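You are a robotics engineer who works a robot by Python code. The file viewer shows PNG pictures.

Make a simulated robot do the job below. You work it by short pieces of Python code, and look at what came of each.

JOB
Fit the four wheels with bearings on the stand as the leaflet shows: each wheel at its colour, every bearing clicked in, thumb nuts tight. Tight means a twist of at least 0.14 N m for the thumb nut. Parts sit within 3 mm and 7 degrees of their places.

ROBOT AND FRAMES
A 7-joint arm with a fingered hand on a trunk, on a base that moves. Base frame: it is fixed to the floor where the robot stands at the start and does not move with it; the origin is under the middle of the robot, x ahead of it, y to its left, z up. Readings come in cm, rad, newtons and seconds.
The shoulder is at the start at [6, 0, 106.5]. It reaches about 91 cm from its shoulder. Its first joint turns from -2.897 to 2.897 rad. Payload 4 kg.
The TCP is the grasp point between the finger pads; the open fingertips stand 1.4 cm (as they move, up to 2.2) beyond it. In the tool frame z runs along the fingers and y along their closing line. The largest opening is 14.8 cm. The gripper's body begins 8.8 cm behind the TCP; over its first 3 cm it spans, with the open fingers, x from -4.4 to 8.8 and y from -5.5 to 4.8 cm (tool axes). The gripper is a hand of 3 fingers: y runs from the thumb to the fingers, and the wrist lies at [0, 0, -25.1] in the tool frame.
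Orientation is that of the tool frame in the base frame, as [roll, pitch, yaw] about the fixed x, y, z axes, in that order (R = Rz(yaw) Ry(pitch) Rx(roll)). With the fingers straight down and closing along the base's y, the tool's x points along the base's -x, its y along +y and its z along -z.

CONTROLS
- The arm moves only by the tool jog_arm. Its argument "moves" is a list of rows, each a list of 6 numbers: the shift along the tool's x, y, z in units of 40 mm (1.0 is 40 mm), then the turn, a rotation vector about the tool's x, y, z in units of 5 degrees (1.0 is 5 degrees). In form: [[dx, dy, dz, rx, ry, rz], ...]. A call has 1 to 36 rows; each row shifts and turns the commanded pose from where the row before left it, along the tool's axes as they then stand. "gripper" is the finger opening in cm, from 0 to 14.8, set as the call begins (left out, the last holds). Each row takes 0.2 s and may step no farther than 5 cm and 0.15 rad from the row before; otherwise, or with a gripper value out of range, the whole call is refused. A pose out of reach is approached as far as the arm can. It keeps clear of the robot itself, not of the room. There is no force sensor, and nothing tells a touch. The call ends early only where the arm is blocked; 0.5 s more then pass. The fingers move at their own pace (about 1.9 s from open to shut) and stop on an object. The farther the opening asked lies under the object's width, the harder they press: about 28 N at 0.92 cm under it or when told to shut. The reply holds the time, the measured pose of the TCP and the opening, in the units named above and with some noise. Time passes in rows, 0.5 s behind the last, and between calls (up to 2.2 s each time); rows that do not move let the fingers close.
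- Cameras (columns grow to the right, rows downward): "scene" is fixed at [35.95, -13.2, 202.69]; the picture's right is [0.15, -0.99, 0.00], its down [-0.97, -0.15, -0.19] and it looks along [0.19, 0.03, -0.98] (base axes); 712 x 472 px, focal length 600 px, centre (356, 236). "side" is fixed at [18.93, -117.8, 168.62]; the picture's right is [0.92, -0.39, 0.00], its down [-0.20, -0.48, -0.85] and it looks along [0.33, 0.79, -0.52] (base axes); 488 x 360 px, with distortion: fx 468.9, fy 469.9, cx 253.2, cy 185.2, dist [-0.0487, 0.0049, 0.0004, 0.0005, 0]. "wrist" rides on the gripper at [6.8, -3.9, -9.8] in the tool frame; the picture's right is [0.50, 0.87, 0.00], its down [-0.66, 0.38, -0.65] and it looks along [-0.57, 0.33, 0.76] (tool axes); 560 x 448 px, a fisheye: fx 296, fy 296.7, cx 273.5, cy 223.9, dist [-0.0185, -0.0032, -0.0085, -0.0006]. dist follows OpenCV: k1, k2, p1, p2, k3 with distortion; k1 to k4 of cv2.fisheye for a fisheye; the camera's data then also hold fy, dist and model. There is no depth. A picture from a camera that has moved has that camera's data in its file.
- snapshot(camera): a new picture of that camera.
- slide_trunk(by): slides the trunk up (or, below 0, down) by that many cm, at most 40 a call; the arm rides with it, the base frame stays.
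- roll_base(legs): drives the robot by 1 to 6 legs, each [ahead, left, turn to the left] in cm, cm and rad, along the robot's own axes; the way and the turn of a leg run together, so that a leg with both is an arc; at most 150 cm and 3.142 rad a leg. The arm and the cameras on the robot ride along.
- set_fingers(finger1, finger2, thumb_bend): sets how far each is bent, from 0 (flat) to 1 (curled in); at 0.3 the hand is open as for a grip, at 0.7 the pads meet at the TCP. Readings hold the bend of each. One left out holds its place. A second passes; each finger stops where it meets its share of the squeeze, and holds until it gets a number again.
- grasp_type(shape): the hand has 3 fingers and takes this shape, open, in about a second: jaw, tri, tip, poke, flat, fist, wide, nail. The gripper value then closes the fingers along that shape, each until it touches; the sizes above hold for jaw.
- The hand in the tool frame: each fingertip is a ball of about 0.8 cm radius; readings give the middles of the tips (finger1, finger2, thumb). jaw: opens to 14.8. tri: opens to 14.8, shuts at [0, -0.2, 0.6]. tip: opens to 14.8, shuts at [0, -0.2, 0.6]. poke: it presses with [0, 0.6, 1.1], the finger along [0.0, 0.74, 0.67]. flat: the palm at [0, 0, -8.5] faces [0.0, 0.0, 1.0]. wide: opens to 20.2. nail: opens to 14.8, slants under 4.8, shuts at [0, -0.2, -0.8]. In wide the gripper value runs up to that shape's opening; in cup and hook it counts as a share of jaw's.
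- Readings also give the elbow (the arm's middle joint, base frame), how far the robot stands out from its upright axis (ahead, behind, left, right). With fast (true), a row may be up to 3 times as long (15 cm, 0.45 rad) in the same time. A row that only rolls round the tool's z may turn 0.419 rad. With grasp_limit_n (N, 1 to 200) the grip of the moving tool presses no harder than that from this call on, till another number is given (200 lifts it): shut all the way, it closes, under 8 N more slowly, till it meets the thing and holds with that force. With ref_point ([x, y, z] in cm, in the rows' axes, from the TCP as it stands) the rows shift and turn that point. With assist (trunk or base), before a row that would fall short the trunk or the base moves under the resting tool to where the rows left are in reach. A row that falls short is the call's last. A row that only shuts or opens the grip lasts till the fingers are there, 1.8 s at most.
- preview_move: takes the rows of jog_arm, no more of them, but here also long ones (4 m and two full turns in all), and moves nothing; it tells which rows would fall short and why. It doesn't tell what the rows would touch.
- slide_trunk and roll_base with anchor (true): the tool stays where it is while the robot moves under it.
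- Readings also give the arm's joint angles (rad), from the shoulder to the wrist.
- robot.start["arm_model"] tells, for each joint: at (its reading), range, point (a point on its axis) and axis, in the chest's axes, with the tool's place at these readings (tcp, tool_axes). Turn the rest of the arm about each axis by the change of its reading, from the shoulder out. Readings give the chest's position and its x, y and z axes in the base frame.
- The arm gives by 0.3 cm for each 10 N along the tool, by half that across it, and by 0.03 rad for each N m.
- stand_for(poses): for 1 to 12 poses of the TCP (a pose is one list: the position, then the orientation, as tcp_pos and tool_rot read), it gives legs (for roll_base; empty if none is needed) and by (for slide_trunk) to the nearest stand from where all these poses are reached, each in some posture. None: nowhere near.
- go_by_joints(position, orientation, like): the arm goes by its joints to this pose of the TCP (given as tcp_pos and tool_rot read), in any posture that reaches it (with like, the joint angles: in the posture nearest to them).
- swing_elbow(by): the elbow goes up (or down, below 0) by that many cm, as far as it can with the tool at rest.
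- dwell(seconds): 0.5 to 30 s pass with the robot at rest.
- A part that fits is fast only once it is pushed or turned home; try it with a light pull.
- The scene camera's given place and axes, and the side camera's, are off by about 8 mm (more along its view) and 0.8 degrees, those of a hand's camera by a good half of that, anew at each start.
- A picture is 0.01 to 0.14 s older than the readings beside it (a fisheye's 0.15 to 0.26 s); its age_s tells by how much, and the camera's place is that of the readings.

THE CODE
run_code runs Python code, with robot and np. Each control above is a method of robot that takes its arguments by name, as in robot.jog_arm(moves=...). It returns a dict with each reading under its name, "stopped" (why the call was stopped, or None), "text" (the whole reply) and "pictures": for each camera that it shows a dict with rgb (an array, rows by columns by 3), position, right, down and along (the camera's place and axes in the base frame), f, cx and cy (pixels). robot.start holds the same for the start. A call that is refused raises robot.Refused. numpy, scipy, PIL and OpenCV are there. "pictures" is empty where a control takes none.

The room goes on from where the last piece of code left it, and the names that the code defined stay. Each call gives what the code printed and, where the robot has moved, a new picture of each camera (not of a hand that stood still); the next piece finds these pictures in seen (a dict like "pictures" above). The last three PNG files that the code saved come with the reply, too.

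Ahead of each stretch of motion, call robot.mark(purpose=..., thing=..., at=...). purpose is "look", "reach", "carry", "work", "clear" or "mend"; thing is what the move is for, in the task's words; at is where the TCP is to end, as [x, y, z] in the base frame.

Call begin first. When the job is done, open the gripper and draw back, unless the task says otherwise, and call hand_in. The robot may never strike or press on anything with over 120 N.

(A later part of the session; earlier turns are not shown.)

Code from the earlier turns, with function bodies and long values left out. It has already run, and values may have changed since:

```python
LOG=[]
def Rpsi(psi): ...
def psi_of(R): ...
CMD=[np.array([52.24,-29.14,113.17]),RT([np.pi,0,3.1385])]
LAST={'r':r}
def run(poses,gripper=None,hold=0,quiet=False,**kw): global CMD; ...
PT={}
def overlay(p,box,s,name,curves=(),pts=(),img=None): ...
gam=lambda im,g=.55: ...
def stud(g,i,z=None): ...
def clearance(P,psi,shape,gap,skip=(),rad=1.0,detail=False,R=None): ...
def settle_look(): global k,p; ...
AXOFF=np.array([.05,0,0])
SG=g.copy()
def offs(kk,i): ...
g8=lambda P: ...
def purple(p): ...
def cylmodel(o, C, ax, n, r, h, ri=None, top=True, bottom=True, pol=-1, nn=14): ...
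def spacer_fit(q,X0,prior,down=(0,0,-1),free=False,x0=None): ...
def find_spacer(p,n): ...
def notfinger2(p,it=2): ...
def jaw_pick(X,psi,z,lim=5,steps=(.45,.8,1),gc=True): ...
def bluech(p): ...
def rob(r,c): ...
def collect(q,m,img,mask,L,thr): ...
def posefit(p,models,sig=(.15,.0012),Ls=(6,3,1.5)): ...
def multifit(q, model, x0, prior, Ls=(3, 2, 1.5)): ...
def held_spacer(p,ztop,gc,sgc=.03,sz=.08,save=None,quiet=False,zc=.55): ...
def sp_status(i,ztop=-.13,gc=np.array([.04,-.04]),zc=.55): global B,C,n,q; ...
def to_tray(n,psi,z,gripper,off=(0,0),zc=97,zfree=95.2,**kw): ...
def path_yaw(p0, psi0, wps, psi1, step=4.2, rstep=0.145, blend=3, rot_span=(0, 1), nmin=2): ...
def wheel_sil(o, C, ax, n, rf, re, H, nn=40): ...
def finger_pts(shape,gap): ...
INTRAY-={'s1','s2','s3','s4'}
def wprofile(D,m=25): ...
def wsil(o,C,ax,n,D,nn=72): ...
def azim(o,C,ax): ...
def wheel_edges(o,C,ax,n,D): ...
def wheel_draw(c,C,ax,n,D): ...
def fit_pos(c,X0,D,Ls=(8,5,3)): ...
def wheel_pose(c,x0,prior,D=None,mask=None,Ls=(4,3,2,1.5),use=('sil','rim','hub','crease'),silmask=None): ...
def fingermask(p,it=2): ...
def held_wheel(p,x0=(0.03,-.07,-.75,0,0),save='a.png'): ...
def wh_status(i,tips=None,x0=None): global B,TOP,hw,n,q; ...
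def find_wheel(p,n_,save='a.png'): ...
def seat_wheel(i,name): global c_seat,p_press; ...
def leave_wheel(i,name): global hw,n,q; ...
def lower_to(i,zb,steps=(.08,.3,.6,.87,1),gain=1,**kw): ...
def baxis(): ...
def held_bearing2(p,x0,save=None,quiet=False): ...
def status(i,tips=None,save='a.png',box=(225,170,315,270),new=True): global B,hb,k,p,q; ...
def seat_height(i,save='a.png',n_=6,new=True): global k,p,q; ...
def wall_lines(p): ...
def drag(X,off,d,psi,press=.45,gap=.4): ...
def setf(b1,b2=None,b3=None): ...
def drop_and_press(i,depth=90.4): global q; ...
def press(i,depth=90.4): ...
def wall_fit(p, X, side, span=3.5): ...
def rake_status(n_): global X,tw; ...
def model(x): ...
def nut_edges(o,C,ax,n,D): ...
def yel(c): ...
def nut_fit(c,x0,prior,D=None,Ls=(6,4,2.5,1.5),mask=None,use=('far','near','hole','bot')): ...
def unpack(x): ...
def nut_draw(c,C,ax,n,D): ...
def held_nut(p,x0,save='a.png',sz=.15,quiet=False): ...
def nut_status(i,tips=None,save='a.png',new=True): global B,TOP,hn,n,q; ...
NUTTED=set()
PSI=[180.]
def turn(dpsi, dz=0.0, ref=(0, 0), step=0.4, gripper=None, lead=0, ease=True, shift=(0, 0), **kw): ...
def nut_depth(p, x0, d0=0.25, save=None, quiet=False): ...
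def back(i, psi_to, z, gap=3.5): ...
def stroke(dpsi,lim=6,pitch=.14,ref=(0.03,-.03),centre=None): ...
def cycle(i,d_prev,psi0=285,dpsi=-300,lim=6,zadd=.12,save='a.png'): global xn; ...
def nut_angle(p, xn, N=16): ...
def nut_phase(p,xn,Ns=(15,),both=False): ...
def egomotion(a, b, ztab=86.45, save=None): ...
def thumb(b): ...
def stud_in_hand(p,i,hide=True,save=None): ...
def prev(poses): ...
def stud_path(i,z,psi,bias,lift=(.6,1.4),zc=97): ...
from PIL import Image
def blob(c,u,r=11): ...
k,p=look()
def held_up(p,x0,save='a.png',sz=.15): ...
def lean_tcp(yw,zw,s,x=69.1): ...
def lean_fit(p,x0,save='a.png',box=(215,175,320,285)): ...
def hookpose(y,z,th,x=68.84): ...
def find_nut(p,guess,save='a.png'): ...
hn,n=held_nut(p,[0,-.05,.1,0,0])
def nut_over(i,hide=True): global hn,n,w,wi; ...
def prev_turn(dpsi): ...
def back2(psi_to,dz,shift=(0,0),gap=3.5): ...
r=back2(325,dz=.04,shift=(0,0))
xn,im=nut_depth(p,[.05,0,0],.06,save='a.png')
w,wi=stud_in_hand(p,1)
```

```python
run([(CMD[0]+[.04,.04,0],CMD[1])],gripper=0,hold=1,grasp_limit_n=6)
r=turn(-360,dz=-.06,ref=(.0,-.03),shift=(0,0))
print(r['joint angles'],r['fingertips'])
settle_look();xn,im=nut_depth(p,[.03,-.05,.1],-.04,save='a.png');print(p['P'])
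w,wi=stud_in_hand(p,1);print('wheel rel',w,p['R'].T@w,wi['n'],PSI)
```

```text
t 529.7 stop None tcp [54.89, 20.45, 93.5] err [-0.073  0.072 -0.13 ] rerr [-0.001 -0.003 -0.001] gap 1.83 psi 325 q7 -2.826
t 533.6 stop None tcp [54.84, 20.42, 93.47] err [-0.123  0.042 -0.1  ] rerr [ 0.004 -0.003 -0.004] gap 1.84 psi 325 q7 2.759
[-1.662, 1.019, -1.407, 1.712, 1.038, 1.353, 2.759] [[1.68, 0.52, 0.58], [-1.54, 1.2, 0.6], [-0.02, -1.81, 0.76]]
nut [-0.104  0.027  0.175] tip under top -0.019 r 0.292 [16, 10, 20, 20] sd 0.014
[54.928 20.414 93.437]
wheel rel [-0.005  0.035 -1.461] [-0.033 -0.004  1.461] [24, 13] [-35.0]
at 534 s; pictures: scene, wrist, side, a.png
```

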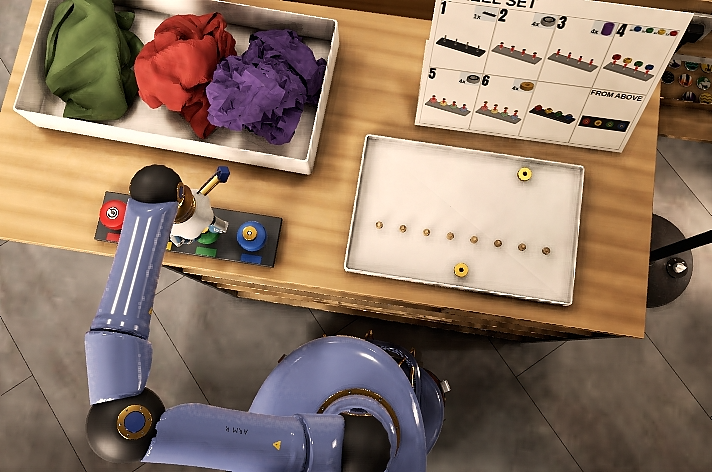

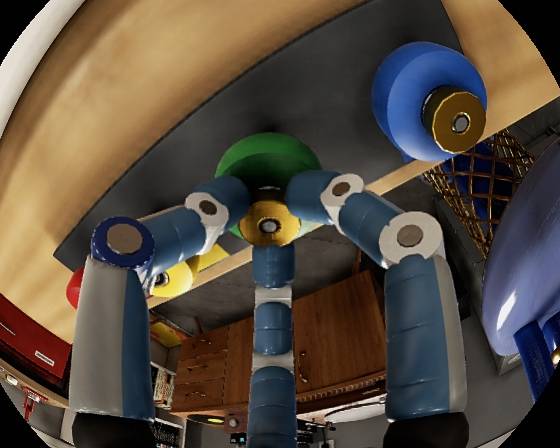

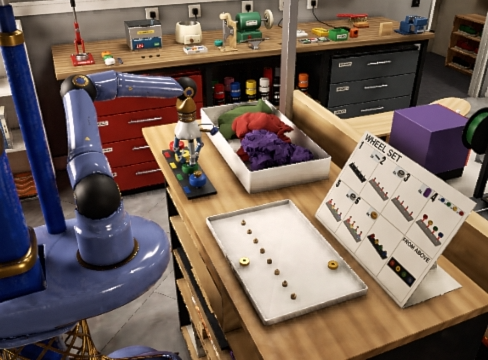

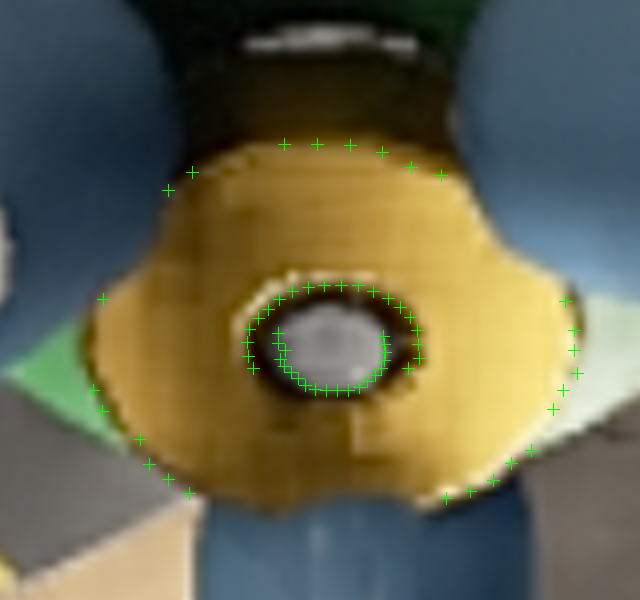

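```python
r=back2(80,dz=.03,gap=3.8);print(r['joint angles'])
settle_look();xn,im=nut_depth(p,[.0,-.03,.12],-.04,save='a.png');print(p['P'],LAST['r']['fingertips'],LAST['r']['bend'])
w,wi=stud_in_hand(p,1);print('wheel rel',w,p['R'].T@w,wi['n'],PSI,nut_phase(p,xn,(14,),both=True))
for d in LOG:
    if 440<d['clock']<456: print(d['clock'],d['shape'],d['finger_gap'],d['bend'],d['fingertips'][2],d['tcp_pos'],round(psi_of(d['cmd'][1])))
```

```text
t 537.2 stop None tcp [54.89, 20.4, 93.55] err [-0.073  0.022 -0.05 ] rerr [-0.    -0.     0.002] gap 3.82 psi 80 q7 0.953
[-1.536, 0.75, -1.065, 1.702, 0.717, 1.134, 0.953]
nut [ 0.115 -0.125  0.137] tip under top -0.015 r 0.300 [25, 22, 20, 20] sd 0.013
[54.896 20.448 93.558] [[2.47, 1.3, 0.55], [-2.46, 1.41, 0.62], [-0.06, -2.73, 0.61]] [0.6, 0.59, 0.59]
wheel rel [-0.049  0.186 -1.487] [ 0.113 -0.159  1.487] [27, 14] [80.0] [(14, 0.0124, 6.2)]
441.5 jaw 3.8 [0.59, 0.6, 0.6] [0.08, -2.61, 0.58] [54.76, 11.35, 93.31] 195
442.0 jaw 3.72 [0.6, 0.6, 0.6] [0.08, -2.61, 0.58] [54.75, 11.35, 93.31] 195
443.3 jaw 2.12 [0.62, 0.63, 0.63] [0.03, -1.93, 0.61] [54.87, 11.45, 93.53] 195
443.8 jaw 1.92 [0.62, 0.63, 0.63] [0.03, -1.93, 0.61] [55.05, 11.4, 93.58] 195
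444.9 jaw 1.97 [0.64, 0.64, 0.64] [0.07, -1.82, 0.52] [54.97, 11.44, 93.53] 195
445.4 jaw 1.91 [0.64, 0.64, 0.64] [0.07, -1.82, 0.52] [54.96, 11.43, 93.53] 195
446.9 jaw 1.92 [0.64, 0.64, 0.64] [0.07, -1.82, 0.52] [54.96, 11.43, 93.52] 195
447.6 jaw 1.91 [0.64, 0.64, 0.64] [0.07, -1.82, 0.52] [54.91, 11.45, 93.73] 195
448.1 jaw 1.91 [0.64, 0.64, 0.64] [0.07, -1.82, 0.52] [54.9, 11.45, 93.73] 195
449.1 jaw 3.52 [0.6, 0.6, 0.6] [0.02, -2.62, 0.57] [54.91, 11.46, 93.45] 195
449.6 jaw 3.88 [0.6, 0.6, 0.6] [0.02, -2.62, 0.57] [54.93, 11.46, 93.46] 195
450.7 fingers 1.89 [0.6, 0.6, 0.7] [-0.03, -1.21, 0.83] [54.81, 10.97, 93.66] 195
451.2 fingers 1.9 [0.6, 0.6, 0.7] [-0.03, -1.21, 0.83] [54.81, 10.98, 93.67] 195
452.9 fingers 1.91 [0.59, 0.6, 0.7] [-0.05, -1.02, 0.69] [54.65, 10.57, 93.47] 150
453.4 fingers 1.89 [0.59, 0.6, 0.7] [-0.05, -1.02, 0.69] [54.64, 10.59, 93.46] 150
454.0 jaw 2.09 [0.59, 0.59, 0.69] [0.06, -1.39, 0.87] [54.91, 10.85, 93.64] 150
454.5 jaw 5.03 [0.55, 0.55, 0.58] [0.04, -2.77, 0.51] [54.87, 11.3, 93.55] 150
at 538 s; pictures: scene, wrist, side, a.png
```

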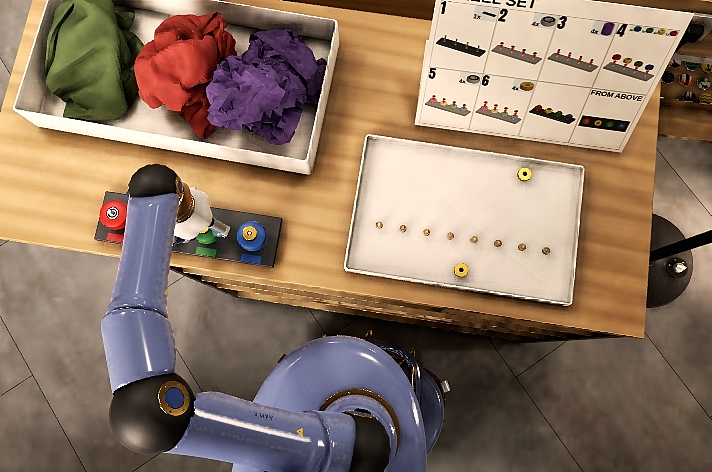

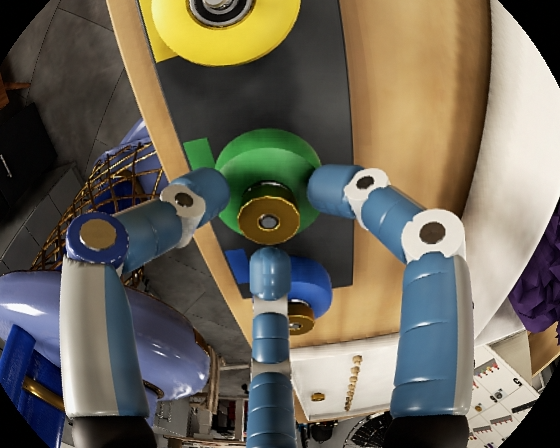

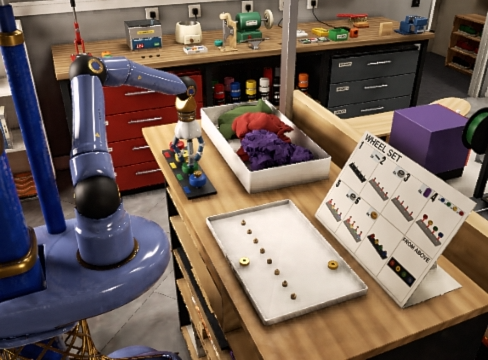

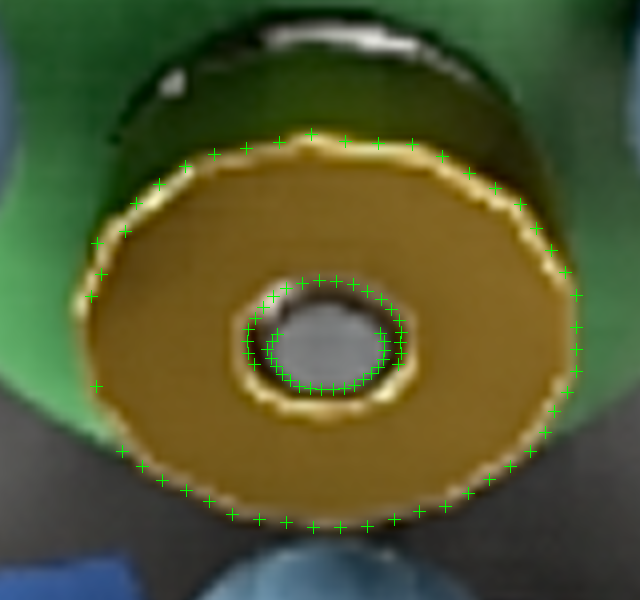

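```python
p0_=p;xn0=xn.copy()
robot.mark(purpose='work',thing='thumb nut on the green wheel: tighten',at=[54.85,20.5,93.5])
run([(CMD[0]+[-.04,.13,-.03],CMD[1])],grasp_limit_n=24,quiet=True)
thumb(.74)
print(prev_turn(-95)[:40])
r=turn(-95,ref=(.03,-.03),step=.16,ease=False);print(r['fingertips'],r['bend'],r['joint angles'])
pa=settle_look();xa,ima=nut_depth(pa,[.5,.5,.12],-.04,save='a.png');print(pa['P'],CMD[0],pa['R'].T@(pa['P']-CMD[0]))
```

```text
539.1 1.99 [0.6, 0.59, 0.69] [[2.47, 1.3, 0.55], [-2.46, 1.41, 0.62], [-0.01, -1.2, 0.74]] [54.45, 20.95, 93.46]
every row is in reach
fingertips at the 
t 541.7 stop None tcp [54.59, 21.48, 93.32] err [-0.287  0.93  -0.25 ] rerr [0.006 0.002 0.008] gap 2.12 psi 345 q7 2.442
[[2.66, 1.42, 0.71], [-2.46, 1.41, 0.62], [0.0, -1.06, 0.63]] [0.58, 0.59, 0.69] [-1.653, 0.976, -1.349, 1.698, 0.997, 1.319, 2.442]
nut [0.638 0.468 0.238] tip under top -0.294 r 0.317 [7, 9, 3, 14] sd 0.021
[54.5   21.448 93.358] [54.877 20.55  93.57 ] [-0.897 -0.375  0.219]
at 542 s; pictures: scene, wrist, side, a.png
```

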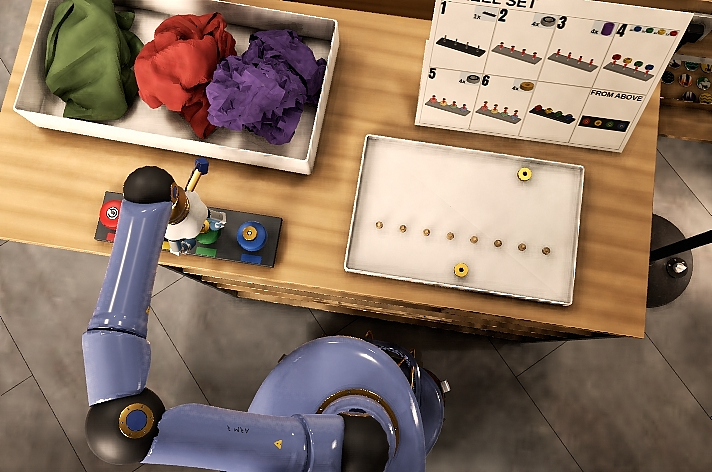

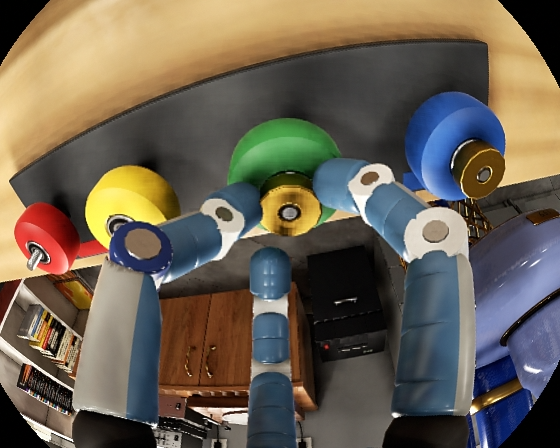

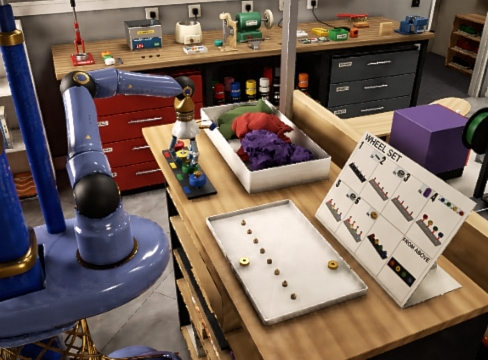

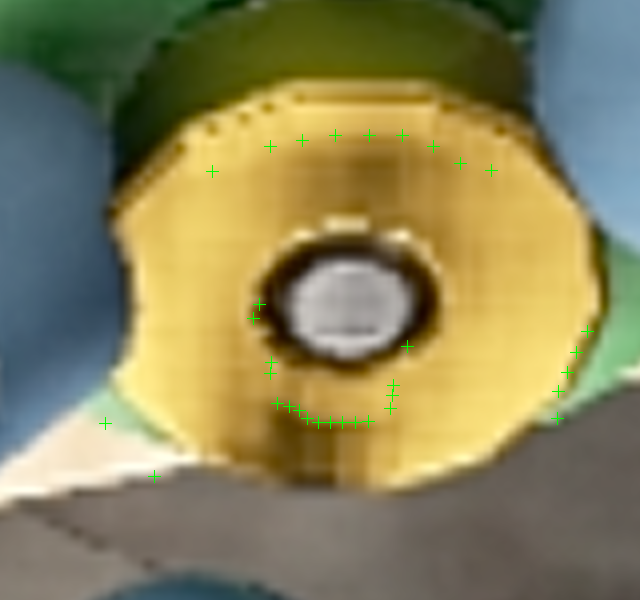

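```python
xa,ima=nut_depth(pa,[.9,.38,.05],-.04,save=None);print(nut_phase(pa,xa,(14,),both=True))
r=run([],gripper=4.4,hold=2);pb=settle_look()
xb,imb=nut_depth(pb,[.1,0,.1],-.04,save=None);print(nut_phase(pb,xb,(14,),both=True),pb['P'],LAST['r']['finger_gap'])
e=egomotion(pb,pa);print('yield in tool',pb['R'].T@e[:3],'nut shift',xa[:3]-xb[:3])
Image.fromarray(np.hstack([ima,imb])).save('a.png')
```

```text
nut [0.859 0.441 0.289] tip under top -0.044 r 0.301 [19, 10, 20, 20] sd 0.014
[(14, 0.0099, 22.3)]
t 543.9 stop None tcp [54.78, 20.52, 93.44] err [-0.097 -0.03  -0.13 ] rerr [-0.002  0.002 -0.005] gap 4.34 psi 345 q7 2.443
nut [-0.086  0.048  0.274] tip under top -0.028 r 0.311 [26, 18, 19, 20] sd 0.013
[(14, 0.0053, 20.8)] [54.836 20.562 93.418] 4.31
moved [-0.415  0.069 -0.189] turned mrad [8.044 4.858 6.528] sd [0.314 0.209 0.179] n 154 44 res 0.67 px
yield in tool [-0.341  0.246  0.19 ] nut shift [0.945 0.393 0.015]
at 544 s; pictures: scene, wrist, side, a.png
```

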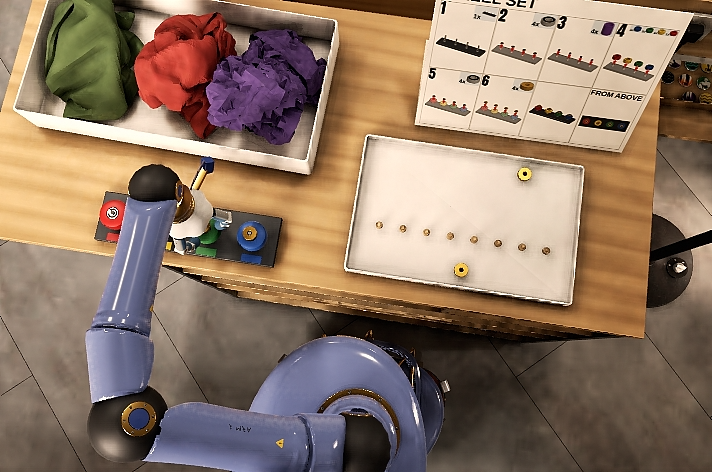

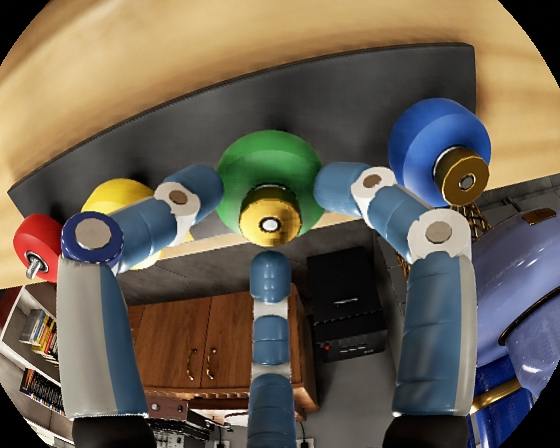

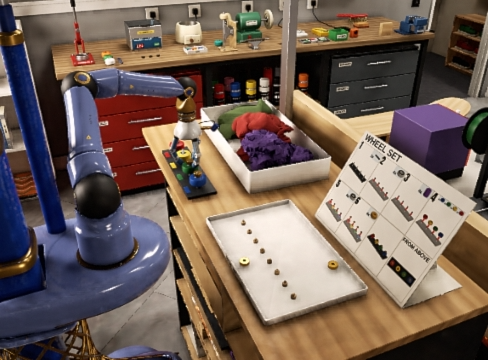

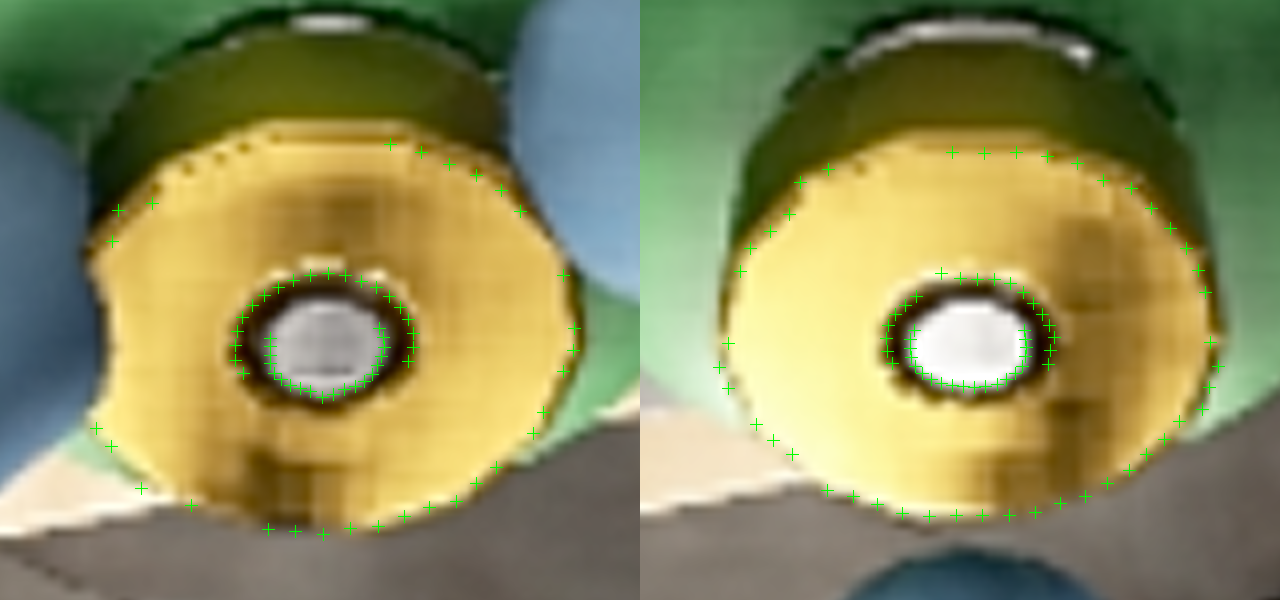

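```python
NUTTED.add(1)
def to_tray2(n_,psi,z,gripper,zc=97,zfree=95.3):
    b=PT[n_][:2];c0=CMD[0].copy();pre=[(np.r_[c0[:2],z_],CMD[1]) for z_ in c0[2]+(zfree-c0[2])*np.array([.35,1])];s=pre[-1][0]
    v=(b-s[:2])/np.linalg.norm(b-s[:2]);wp=[np.r_[s[:2]+2*v,zc+.8]]
    if b[0]>62: wp+=[np.r_[59,0,zc+.5]];v=(b-[59,0])/np.linalg.norm(b-[59,0])
    ps=pre+path_yaw(s,PSI[0],wp+[np.r_[b-3*v,max(zc-2,z+2.5)],np.r_[b,z+1.5],np.r_[b,z]],psi,blend=4,rot_span=(0,.92))
    print(len(ps),prev(ps)[:40]);r=run(ps,gripper=gripper,grasp_limit_n=20);PSI[0]=float(psi);return r
print(clearance(np.r_[PT['n2'][:2],88.05],180,'jaw',3.6,skip=('n2',),detail=True))
robot.mark(purpose='reach',thing='thumb nut for the yellow wheel',at=[54.63,-29.17,88.05])
r=to_tray2('n2',180,90.6,3.6)
settle_look();X=find_nut(p,PT['n2']);print(CMD[0],prev([tuple(CMD)]))
```

```text
[(np.float64(0.44), 'wallF'), (np.float64(1.58), 'peg4'), (np.float64(2.27), 'peg3'), (np.float64(5.27), 'peg5')]
29 every row is in reach
fingertips at the 
t 550.7 stop None tcp [54.45, -29.15, 90.51] err [-0.183  0.025 -0.09 ] rerr [-0.003  0.002 -0.002] gap 3.6 psi 180 q7 -1.878
nut [ 54.636 -29.143  88.012] [26, 18, 28, 22] [0.024 0.005 0.035] P [ 54.489 -29.12   90.555] rel [ 0.147 -0.023 -2.543]
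[ 54.633 -29.175  90.6  ] every row is in reach
fingertips at the last pose, as now bent (base frame): [[53.2, -27.0, 90.0], [57.1, -29.2, 90.0], [53.1, -31.4, 90.0]]
at 551 s; pictures: scene, wrist, side, a.png
```

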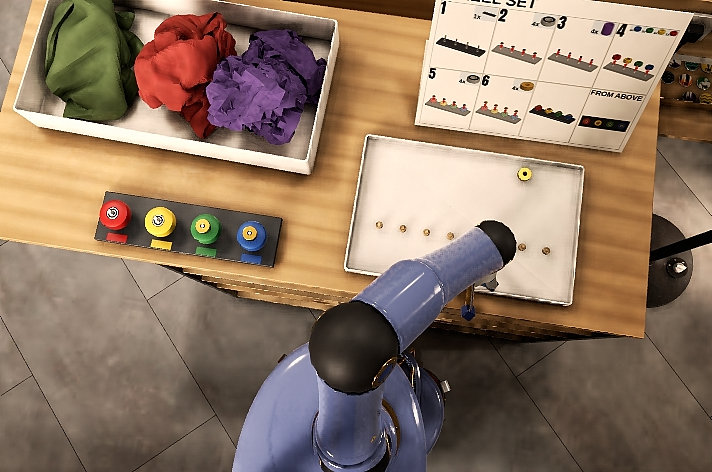

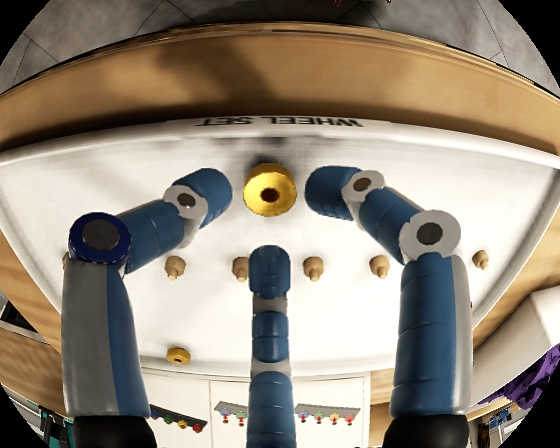

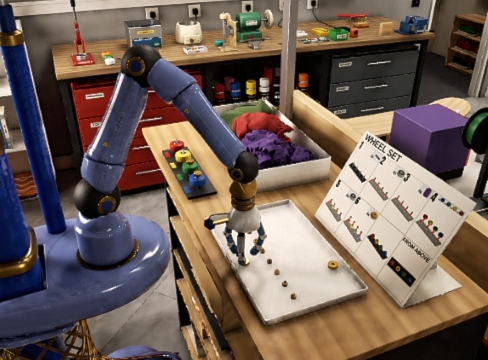

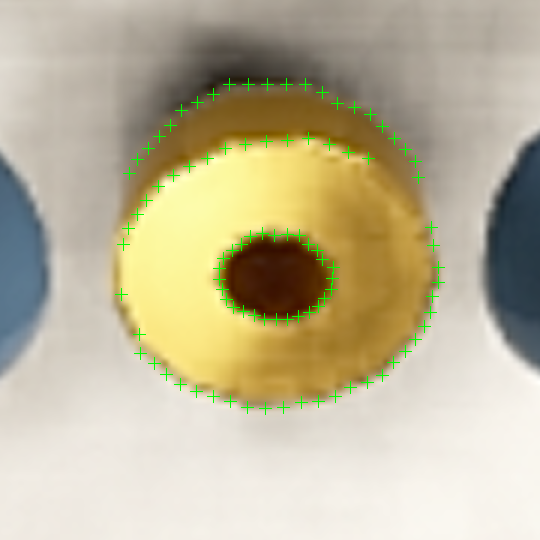

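```python
def nut_pick(X,psi,dz=.02):
    global hn,n
    CMD[0]=p['P'].copy();c0=CMD[0].copy();t=np.r_[X[:2],X[2]+dz]
    run([(np.r_[c0[:2]+(t-c0)[:2]*a_,c0[2]+(t-c0)[2]*u_],Rpsi(psi)) for a_,u_ in((.8,.3),(1,.7),(1,.93),(1,1))])
    r=run([],gripper=0,hold=1,grasp_limit_n=10);settle_look();print(LAST['r']['finger_gap'],LAST['r']['fingertips'])
    hn,n=held_nut(p,[0,-.05,.08,0,0]);print(p['P'],CMD[0]);print(prev([tuple(CMD)]))
nut_pick(X,180)
```

```text
t 552.4 stop None tcp [54.58, -29.12, 88.03] err [-0.056  0.023 -0.002] rerr [-0.003  0.002 -0.002] gap 3.6 psi 180 q7 -1.932
t 553.6 stop None tcp [54.59, -29.12, 88.03] err [-0.046  0.023 -0.002] rerr [-0.003  0.002 -0.002] gap 2.04 psi 180 q7 -1.932
2.22 [[1.61, 0.94, 0.52], [-1.76, 0.86, 0.63], [-0.07, -1.81, 0.64]]
nut top [0.063 0.084 0.024] tilt [-0.02   0.015] sd [0.027 0.016 0.038 0.014 0.011] [19, 7, 28, 10]
[ 54.555 -29.054  88.031] [ 54.636 -29.143  88.032]
every row is in reach
fingertips at the last pose, as now bent (base frame): [[53.7, -27.6, 87.6], [56.5, -29.3, 87.5], [53.7, -30.8, 87.5]]
at 554 s; pictures: scene, wrist, side, a.png
```

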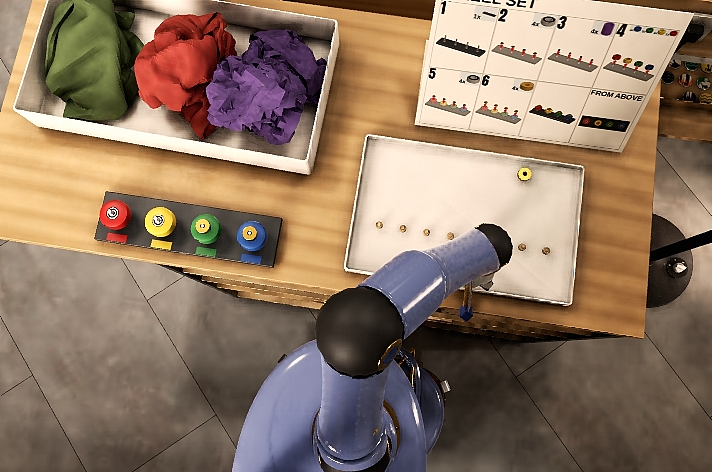

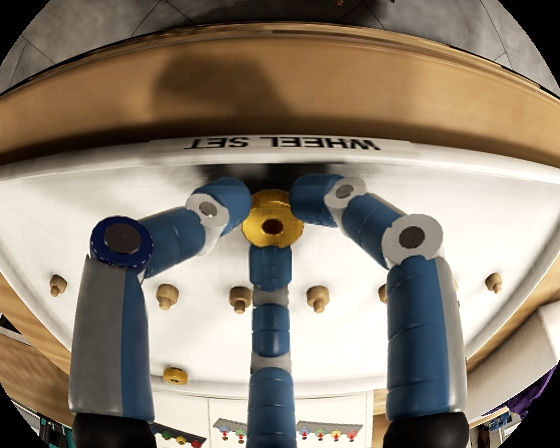

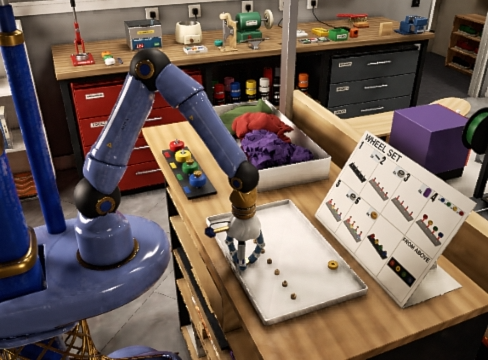

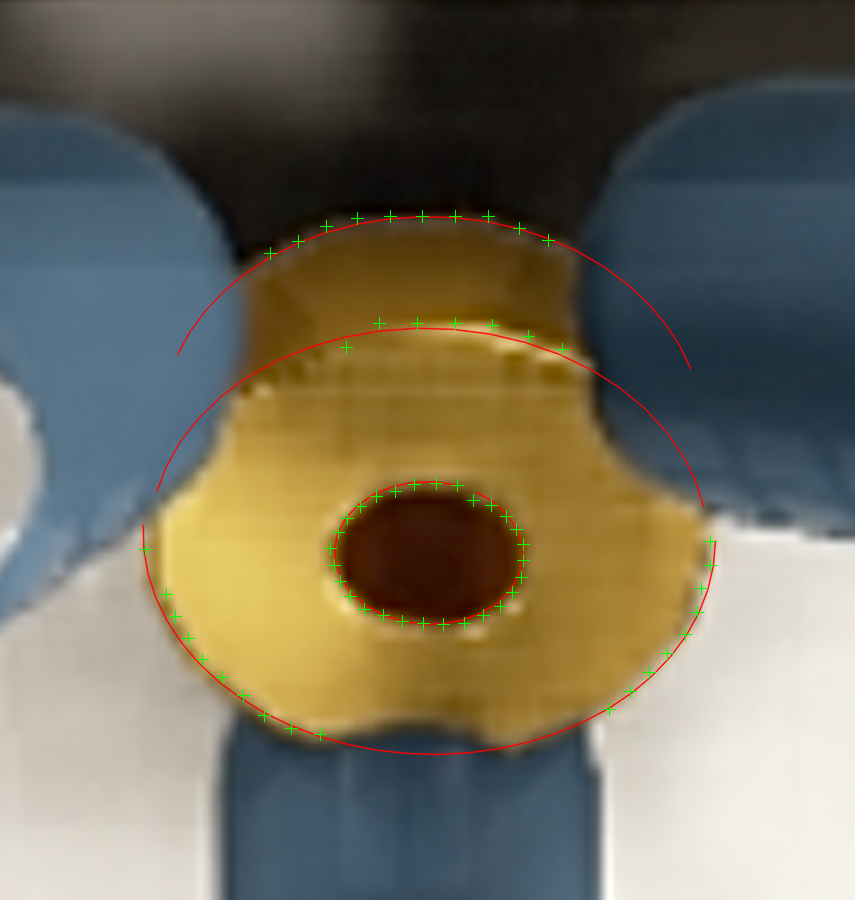

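```python
def carry_nut(i,psi,via=None,z=95.3):
    off=Rpsi(psi)@np.r_[hn[:2],0];S1=(stud(SG,i,0)+AXOFF)[:2]+[.18,.02]-off[:2];c0=CMD[0].copy()
    ps=[(c0+[0,0,z_],CMD[1]) for z_ in(.5,1.3)];s=ps[-1][0]
    ps+=path_yaw(s,PSI[0],[np.r_[s[:2]+[0,1.5],94.5]]+(via or [np.r_[55,0,97.5]])+[np.r_[S1+[0,-6],97.5],np.r_[S1,97],np.r_[S1,z]],psi,blend=4,rot_span=(.08,.92))
    t_=prev(ps);print(len(ps),t_[:60]);assert t_.startswith('every')
    r=run(ps);PSI[0]=float(psi);print(r['joint angles']);return r
robot.mark(purpose='carry',thing='thumb nut for the yellow wheel',at=[54.8,29.37,93.9])
hn0=hn.copy();r=carry_nut(2,335);INTRAY.discard('n2')
ob,ot=nut_over(2);print(prev([tuple(CMD)]),CMD[0],LAST['r']['fingertips'])
```

```text
26 every row is in reach
fingertips at the last pose, as now be
t 559.8 stop None tcp [55.09, 29.54, 95.22] err [ 0.11   0.048 -0.08 ] rerr [-0.001  0.003 -0.005] gap 2.11 psi 335 q7 -2.913
[-1.025, 0.672, -0.173, 1.34, 0.12, 1.143, -2.913]
nut top [0.043 0.061 0.049] tilt [-0.002  0.053] sd [0.028 0.016 0.039 0.012 0.012] [19, 10, 24, 10]
P [55.102 29.553 95.2  ] wheel [55.019 29.51  91.982] [33, 16] axis [ 0.025 -0.043 -0.999]
nut bottom - stud tip [ 0.09  -0.082  0.331] nut top - axis [ 0.058 -0.026]
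every row is in reach
fingertips at the last pose, as now bent (base frame): [[55.3, 27.6, 94.7], [53.4, 30.1, 94.7], [56.5, 30.4, 94.7]] [54.98  29.492 95.3  ] [[1.59, 0.91, 0.62], [-1.52, 0.91, 0.64], [-0.04, -1.66, 0.61]]
at 560 s; pictures: scene, wrist, side, b.png, a.png
```

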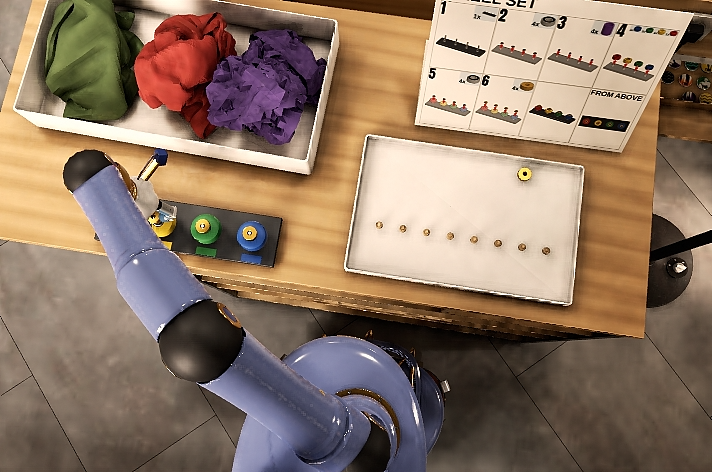

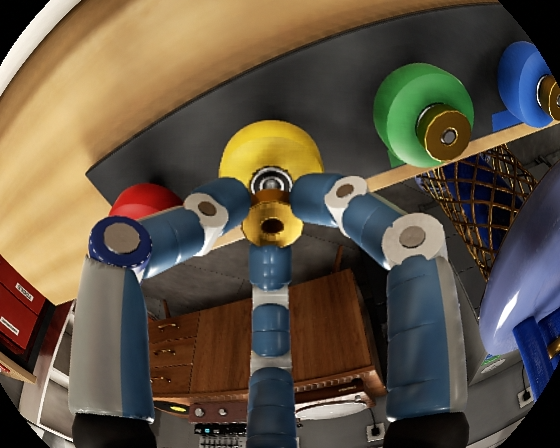

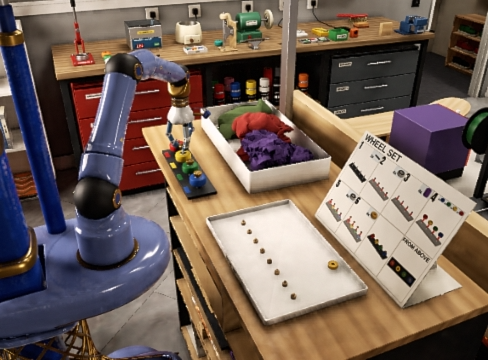

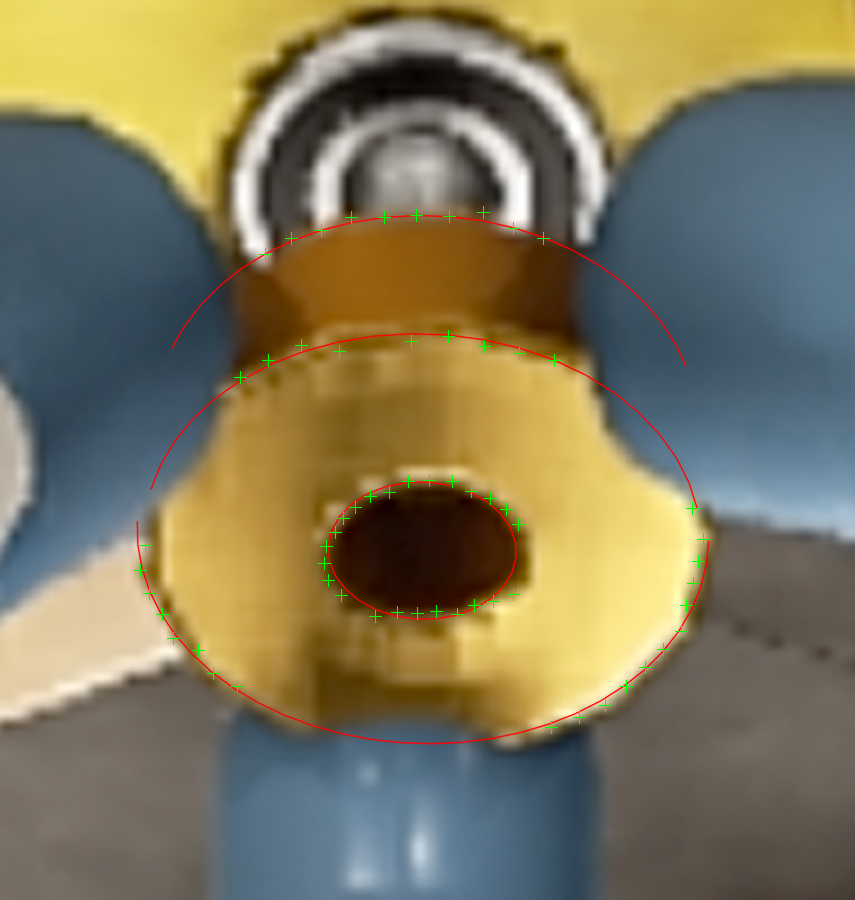

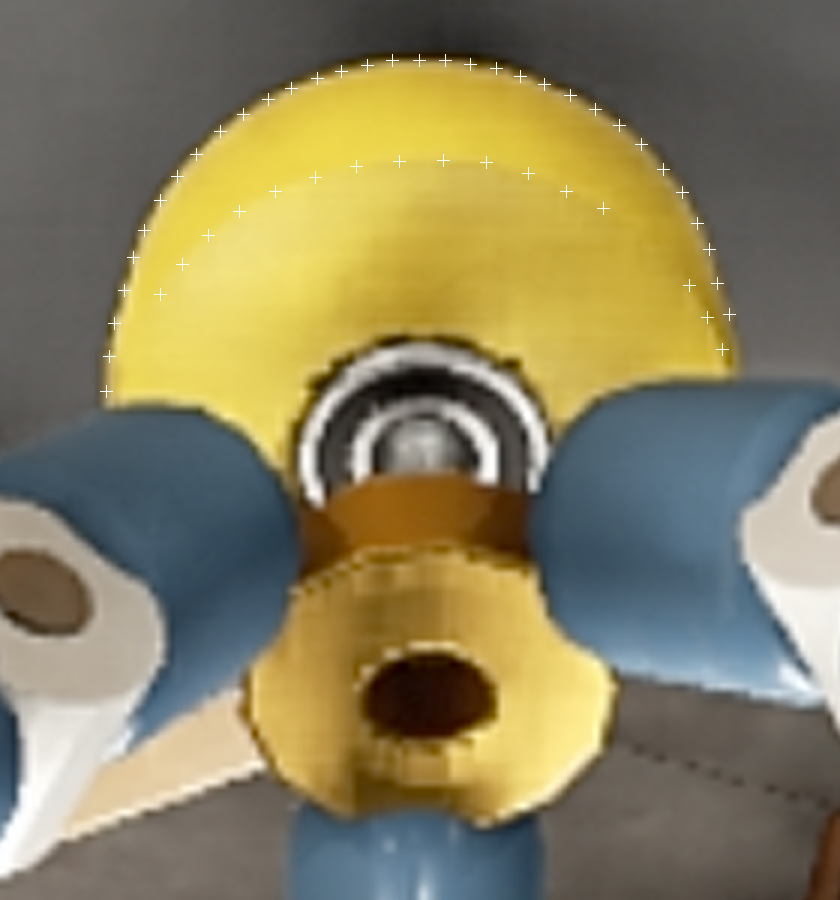

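```python
p_prev=p;c0=CMD[0].copy();d=np.array([-.1,.04,-.82])
r=run([(c0+d*[a_,a_,u_],CMD[1]) for a_,u_ in((1,.15),(1,.4),(1,.7),(1,1))])
ob,ot=nut_over(2);print(LAST['r']['fingertips'])
Image.fromarray(np.hstack([overlay(c_,(225,165,320,265),6,None,img=gam(c_['rgbf'],.7)) for c_ in(p_prev,p)])).save('a.png')
```

```text
t 562.0 stop None tcp [54.98, 29.49, 94.32] err [ 0.1   -0.042 -0.16 ] rerr [ 0.002  0.002 -0.005] gap 2.15 psi 335 q7 -2.911
nut top [ 0.123  0.01  -0.055] tilt [0.03  0.039] sd [0.033 0.018 0.045 0.011 0.013] [17, 9, 24, 8]
P [55.011 29.511 94.33 ] wheel [55.008 29.508 91.922] [32, 17] axis [ 0.044 -0.014 -0.999]
nut bottom - stud tip [ 0.122 -0.122 -0.376] nut top - axis [ 0.066 -0.104]
[[1.59, 0.91, 0.62], [-1.72, 0.92, 0.55], [-0.04, -1.66, 0.61]]
at 562 s; pictures: scene, wrist, side, b.png, a.png
```

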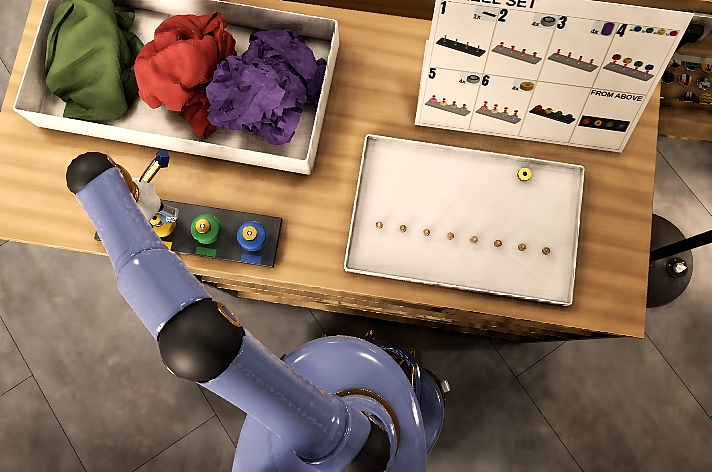

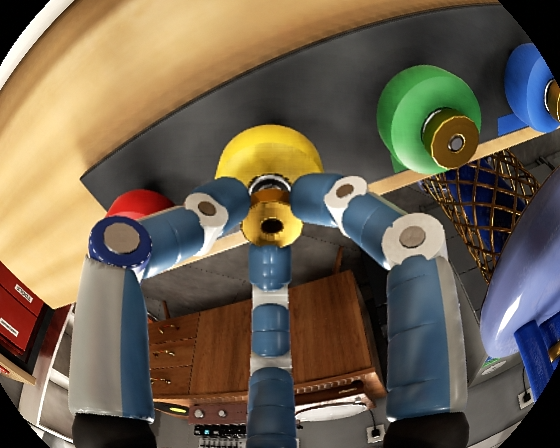

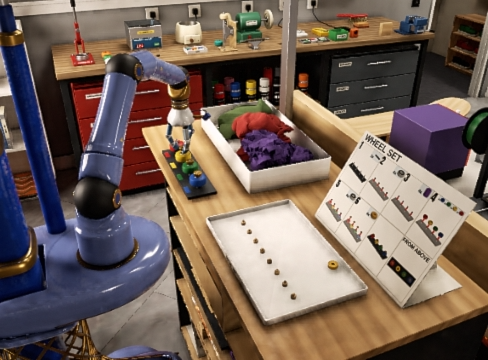

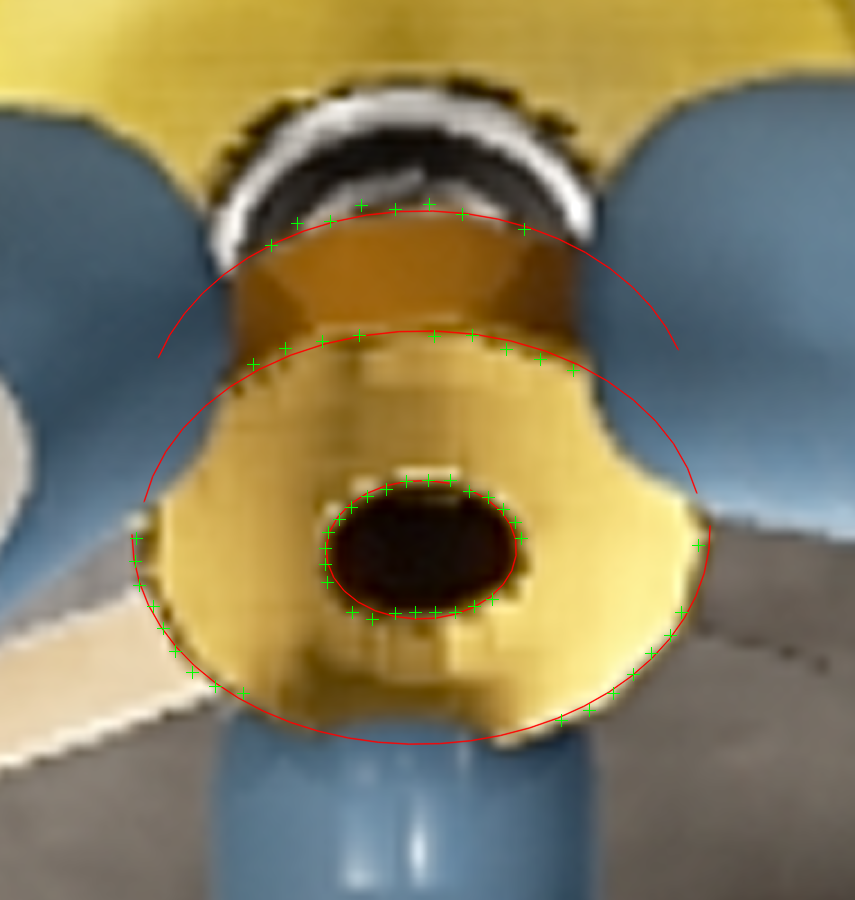

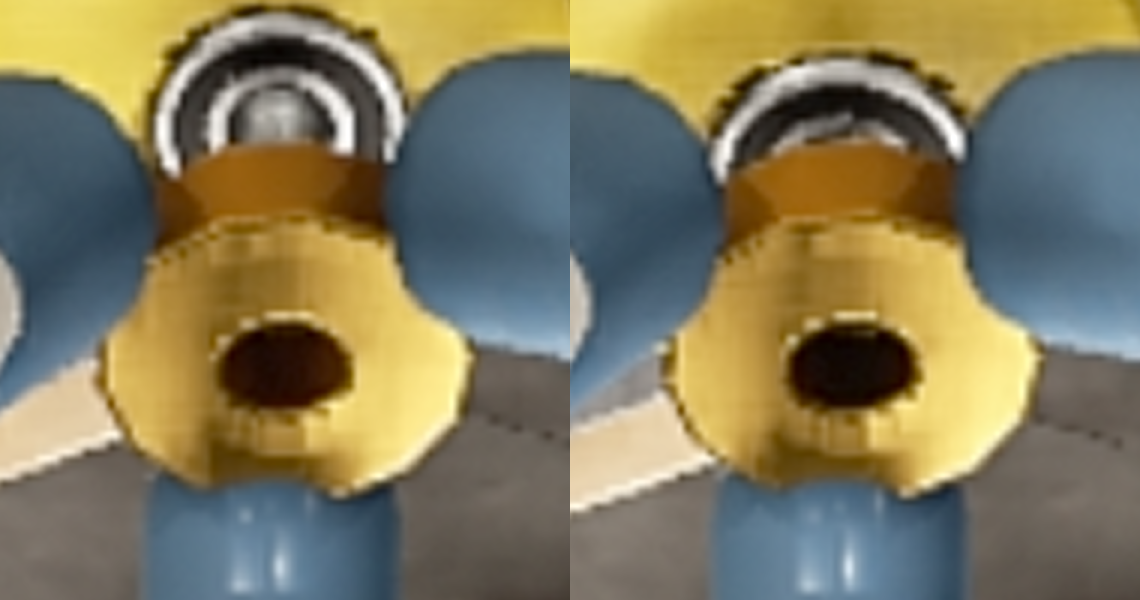

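```python
p_prev=p;c0=CMD[0].copy();d=np.array([-.03,.04,-.74])
robot.mark(purpose='work',thing='thumb nut on the yellow wheel: screw it down',at=[54.9,29.45,93.5])
r=run([(c0+d*[a_,a_,u_],CMD[1]) for a_,u_ in((1,.25),(1,.55),(1,.8),(1,1))])
settle_look();xn,im=nut_depth(p,[.06,.05,.0],.3,save='b.png');print(p['P'],LAST['r']['fingertips'])
w,wi=stud_in_hand(p,2);print('wheel rel',w,p['R'].T@w)
Image.fromarray(np.hstack([overlay(c_,(225,165,320,265),6,None,img=gam(c_['rgbf'],.7)) for c_ in(p_prev,p)])).save('a.png')
for d_ in(-350,-360,-370): print(d_,prev_turn(d_))
```

```text
t 563.5 stop None tcp [55.01, 29.65, 93.91] err [0.16  0.078 0.17 ] rerr [ 0.002  0.002 -0.005] gap 2.15 psi 335 q7 -2.911
nut [-0.003  0.085  0.098] tip under top 0.374 r 0.311 [17, 10, 28, 16] sd 0.016
[54.996 29.657 93.816] [[1.59, 0.91, 0.62], [-1.6, 0.98, 0.54], [-0.06, -1.84, 0.52]]
wheel rel [-0.045 -0.066 -1.799] [0.032 0.072 1.799]
-350 every row is in reach
fingertips at the last pose, as now bent (base frame): [[55.4, 27.7, 93.1], [53.1, 29.9, 93.1], [56.2, 30.8, 93.1]]
-360 every row is in reach
fingertips at the last pose, as now bent (base frame): [[55.1, 27.7, 93.1], [53.2, 30.2, 93.1], [56.4, 30.5, 93.1]]
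-370 every row is in reach
fingertips at the last pose, as now bent (base frame): [[54.8, 27.7, 93.1], [53.4, 30.5, 93.1], [56.6, 30.2, 93.1]]
at 564 s; pictures: scene, wrist, side, b.png, a.png
```

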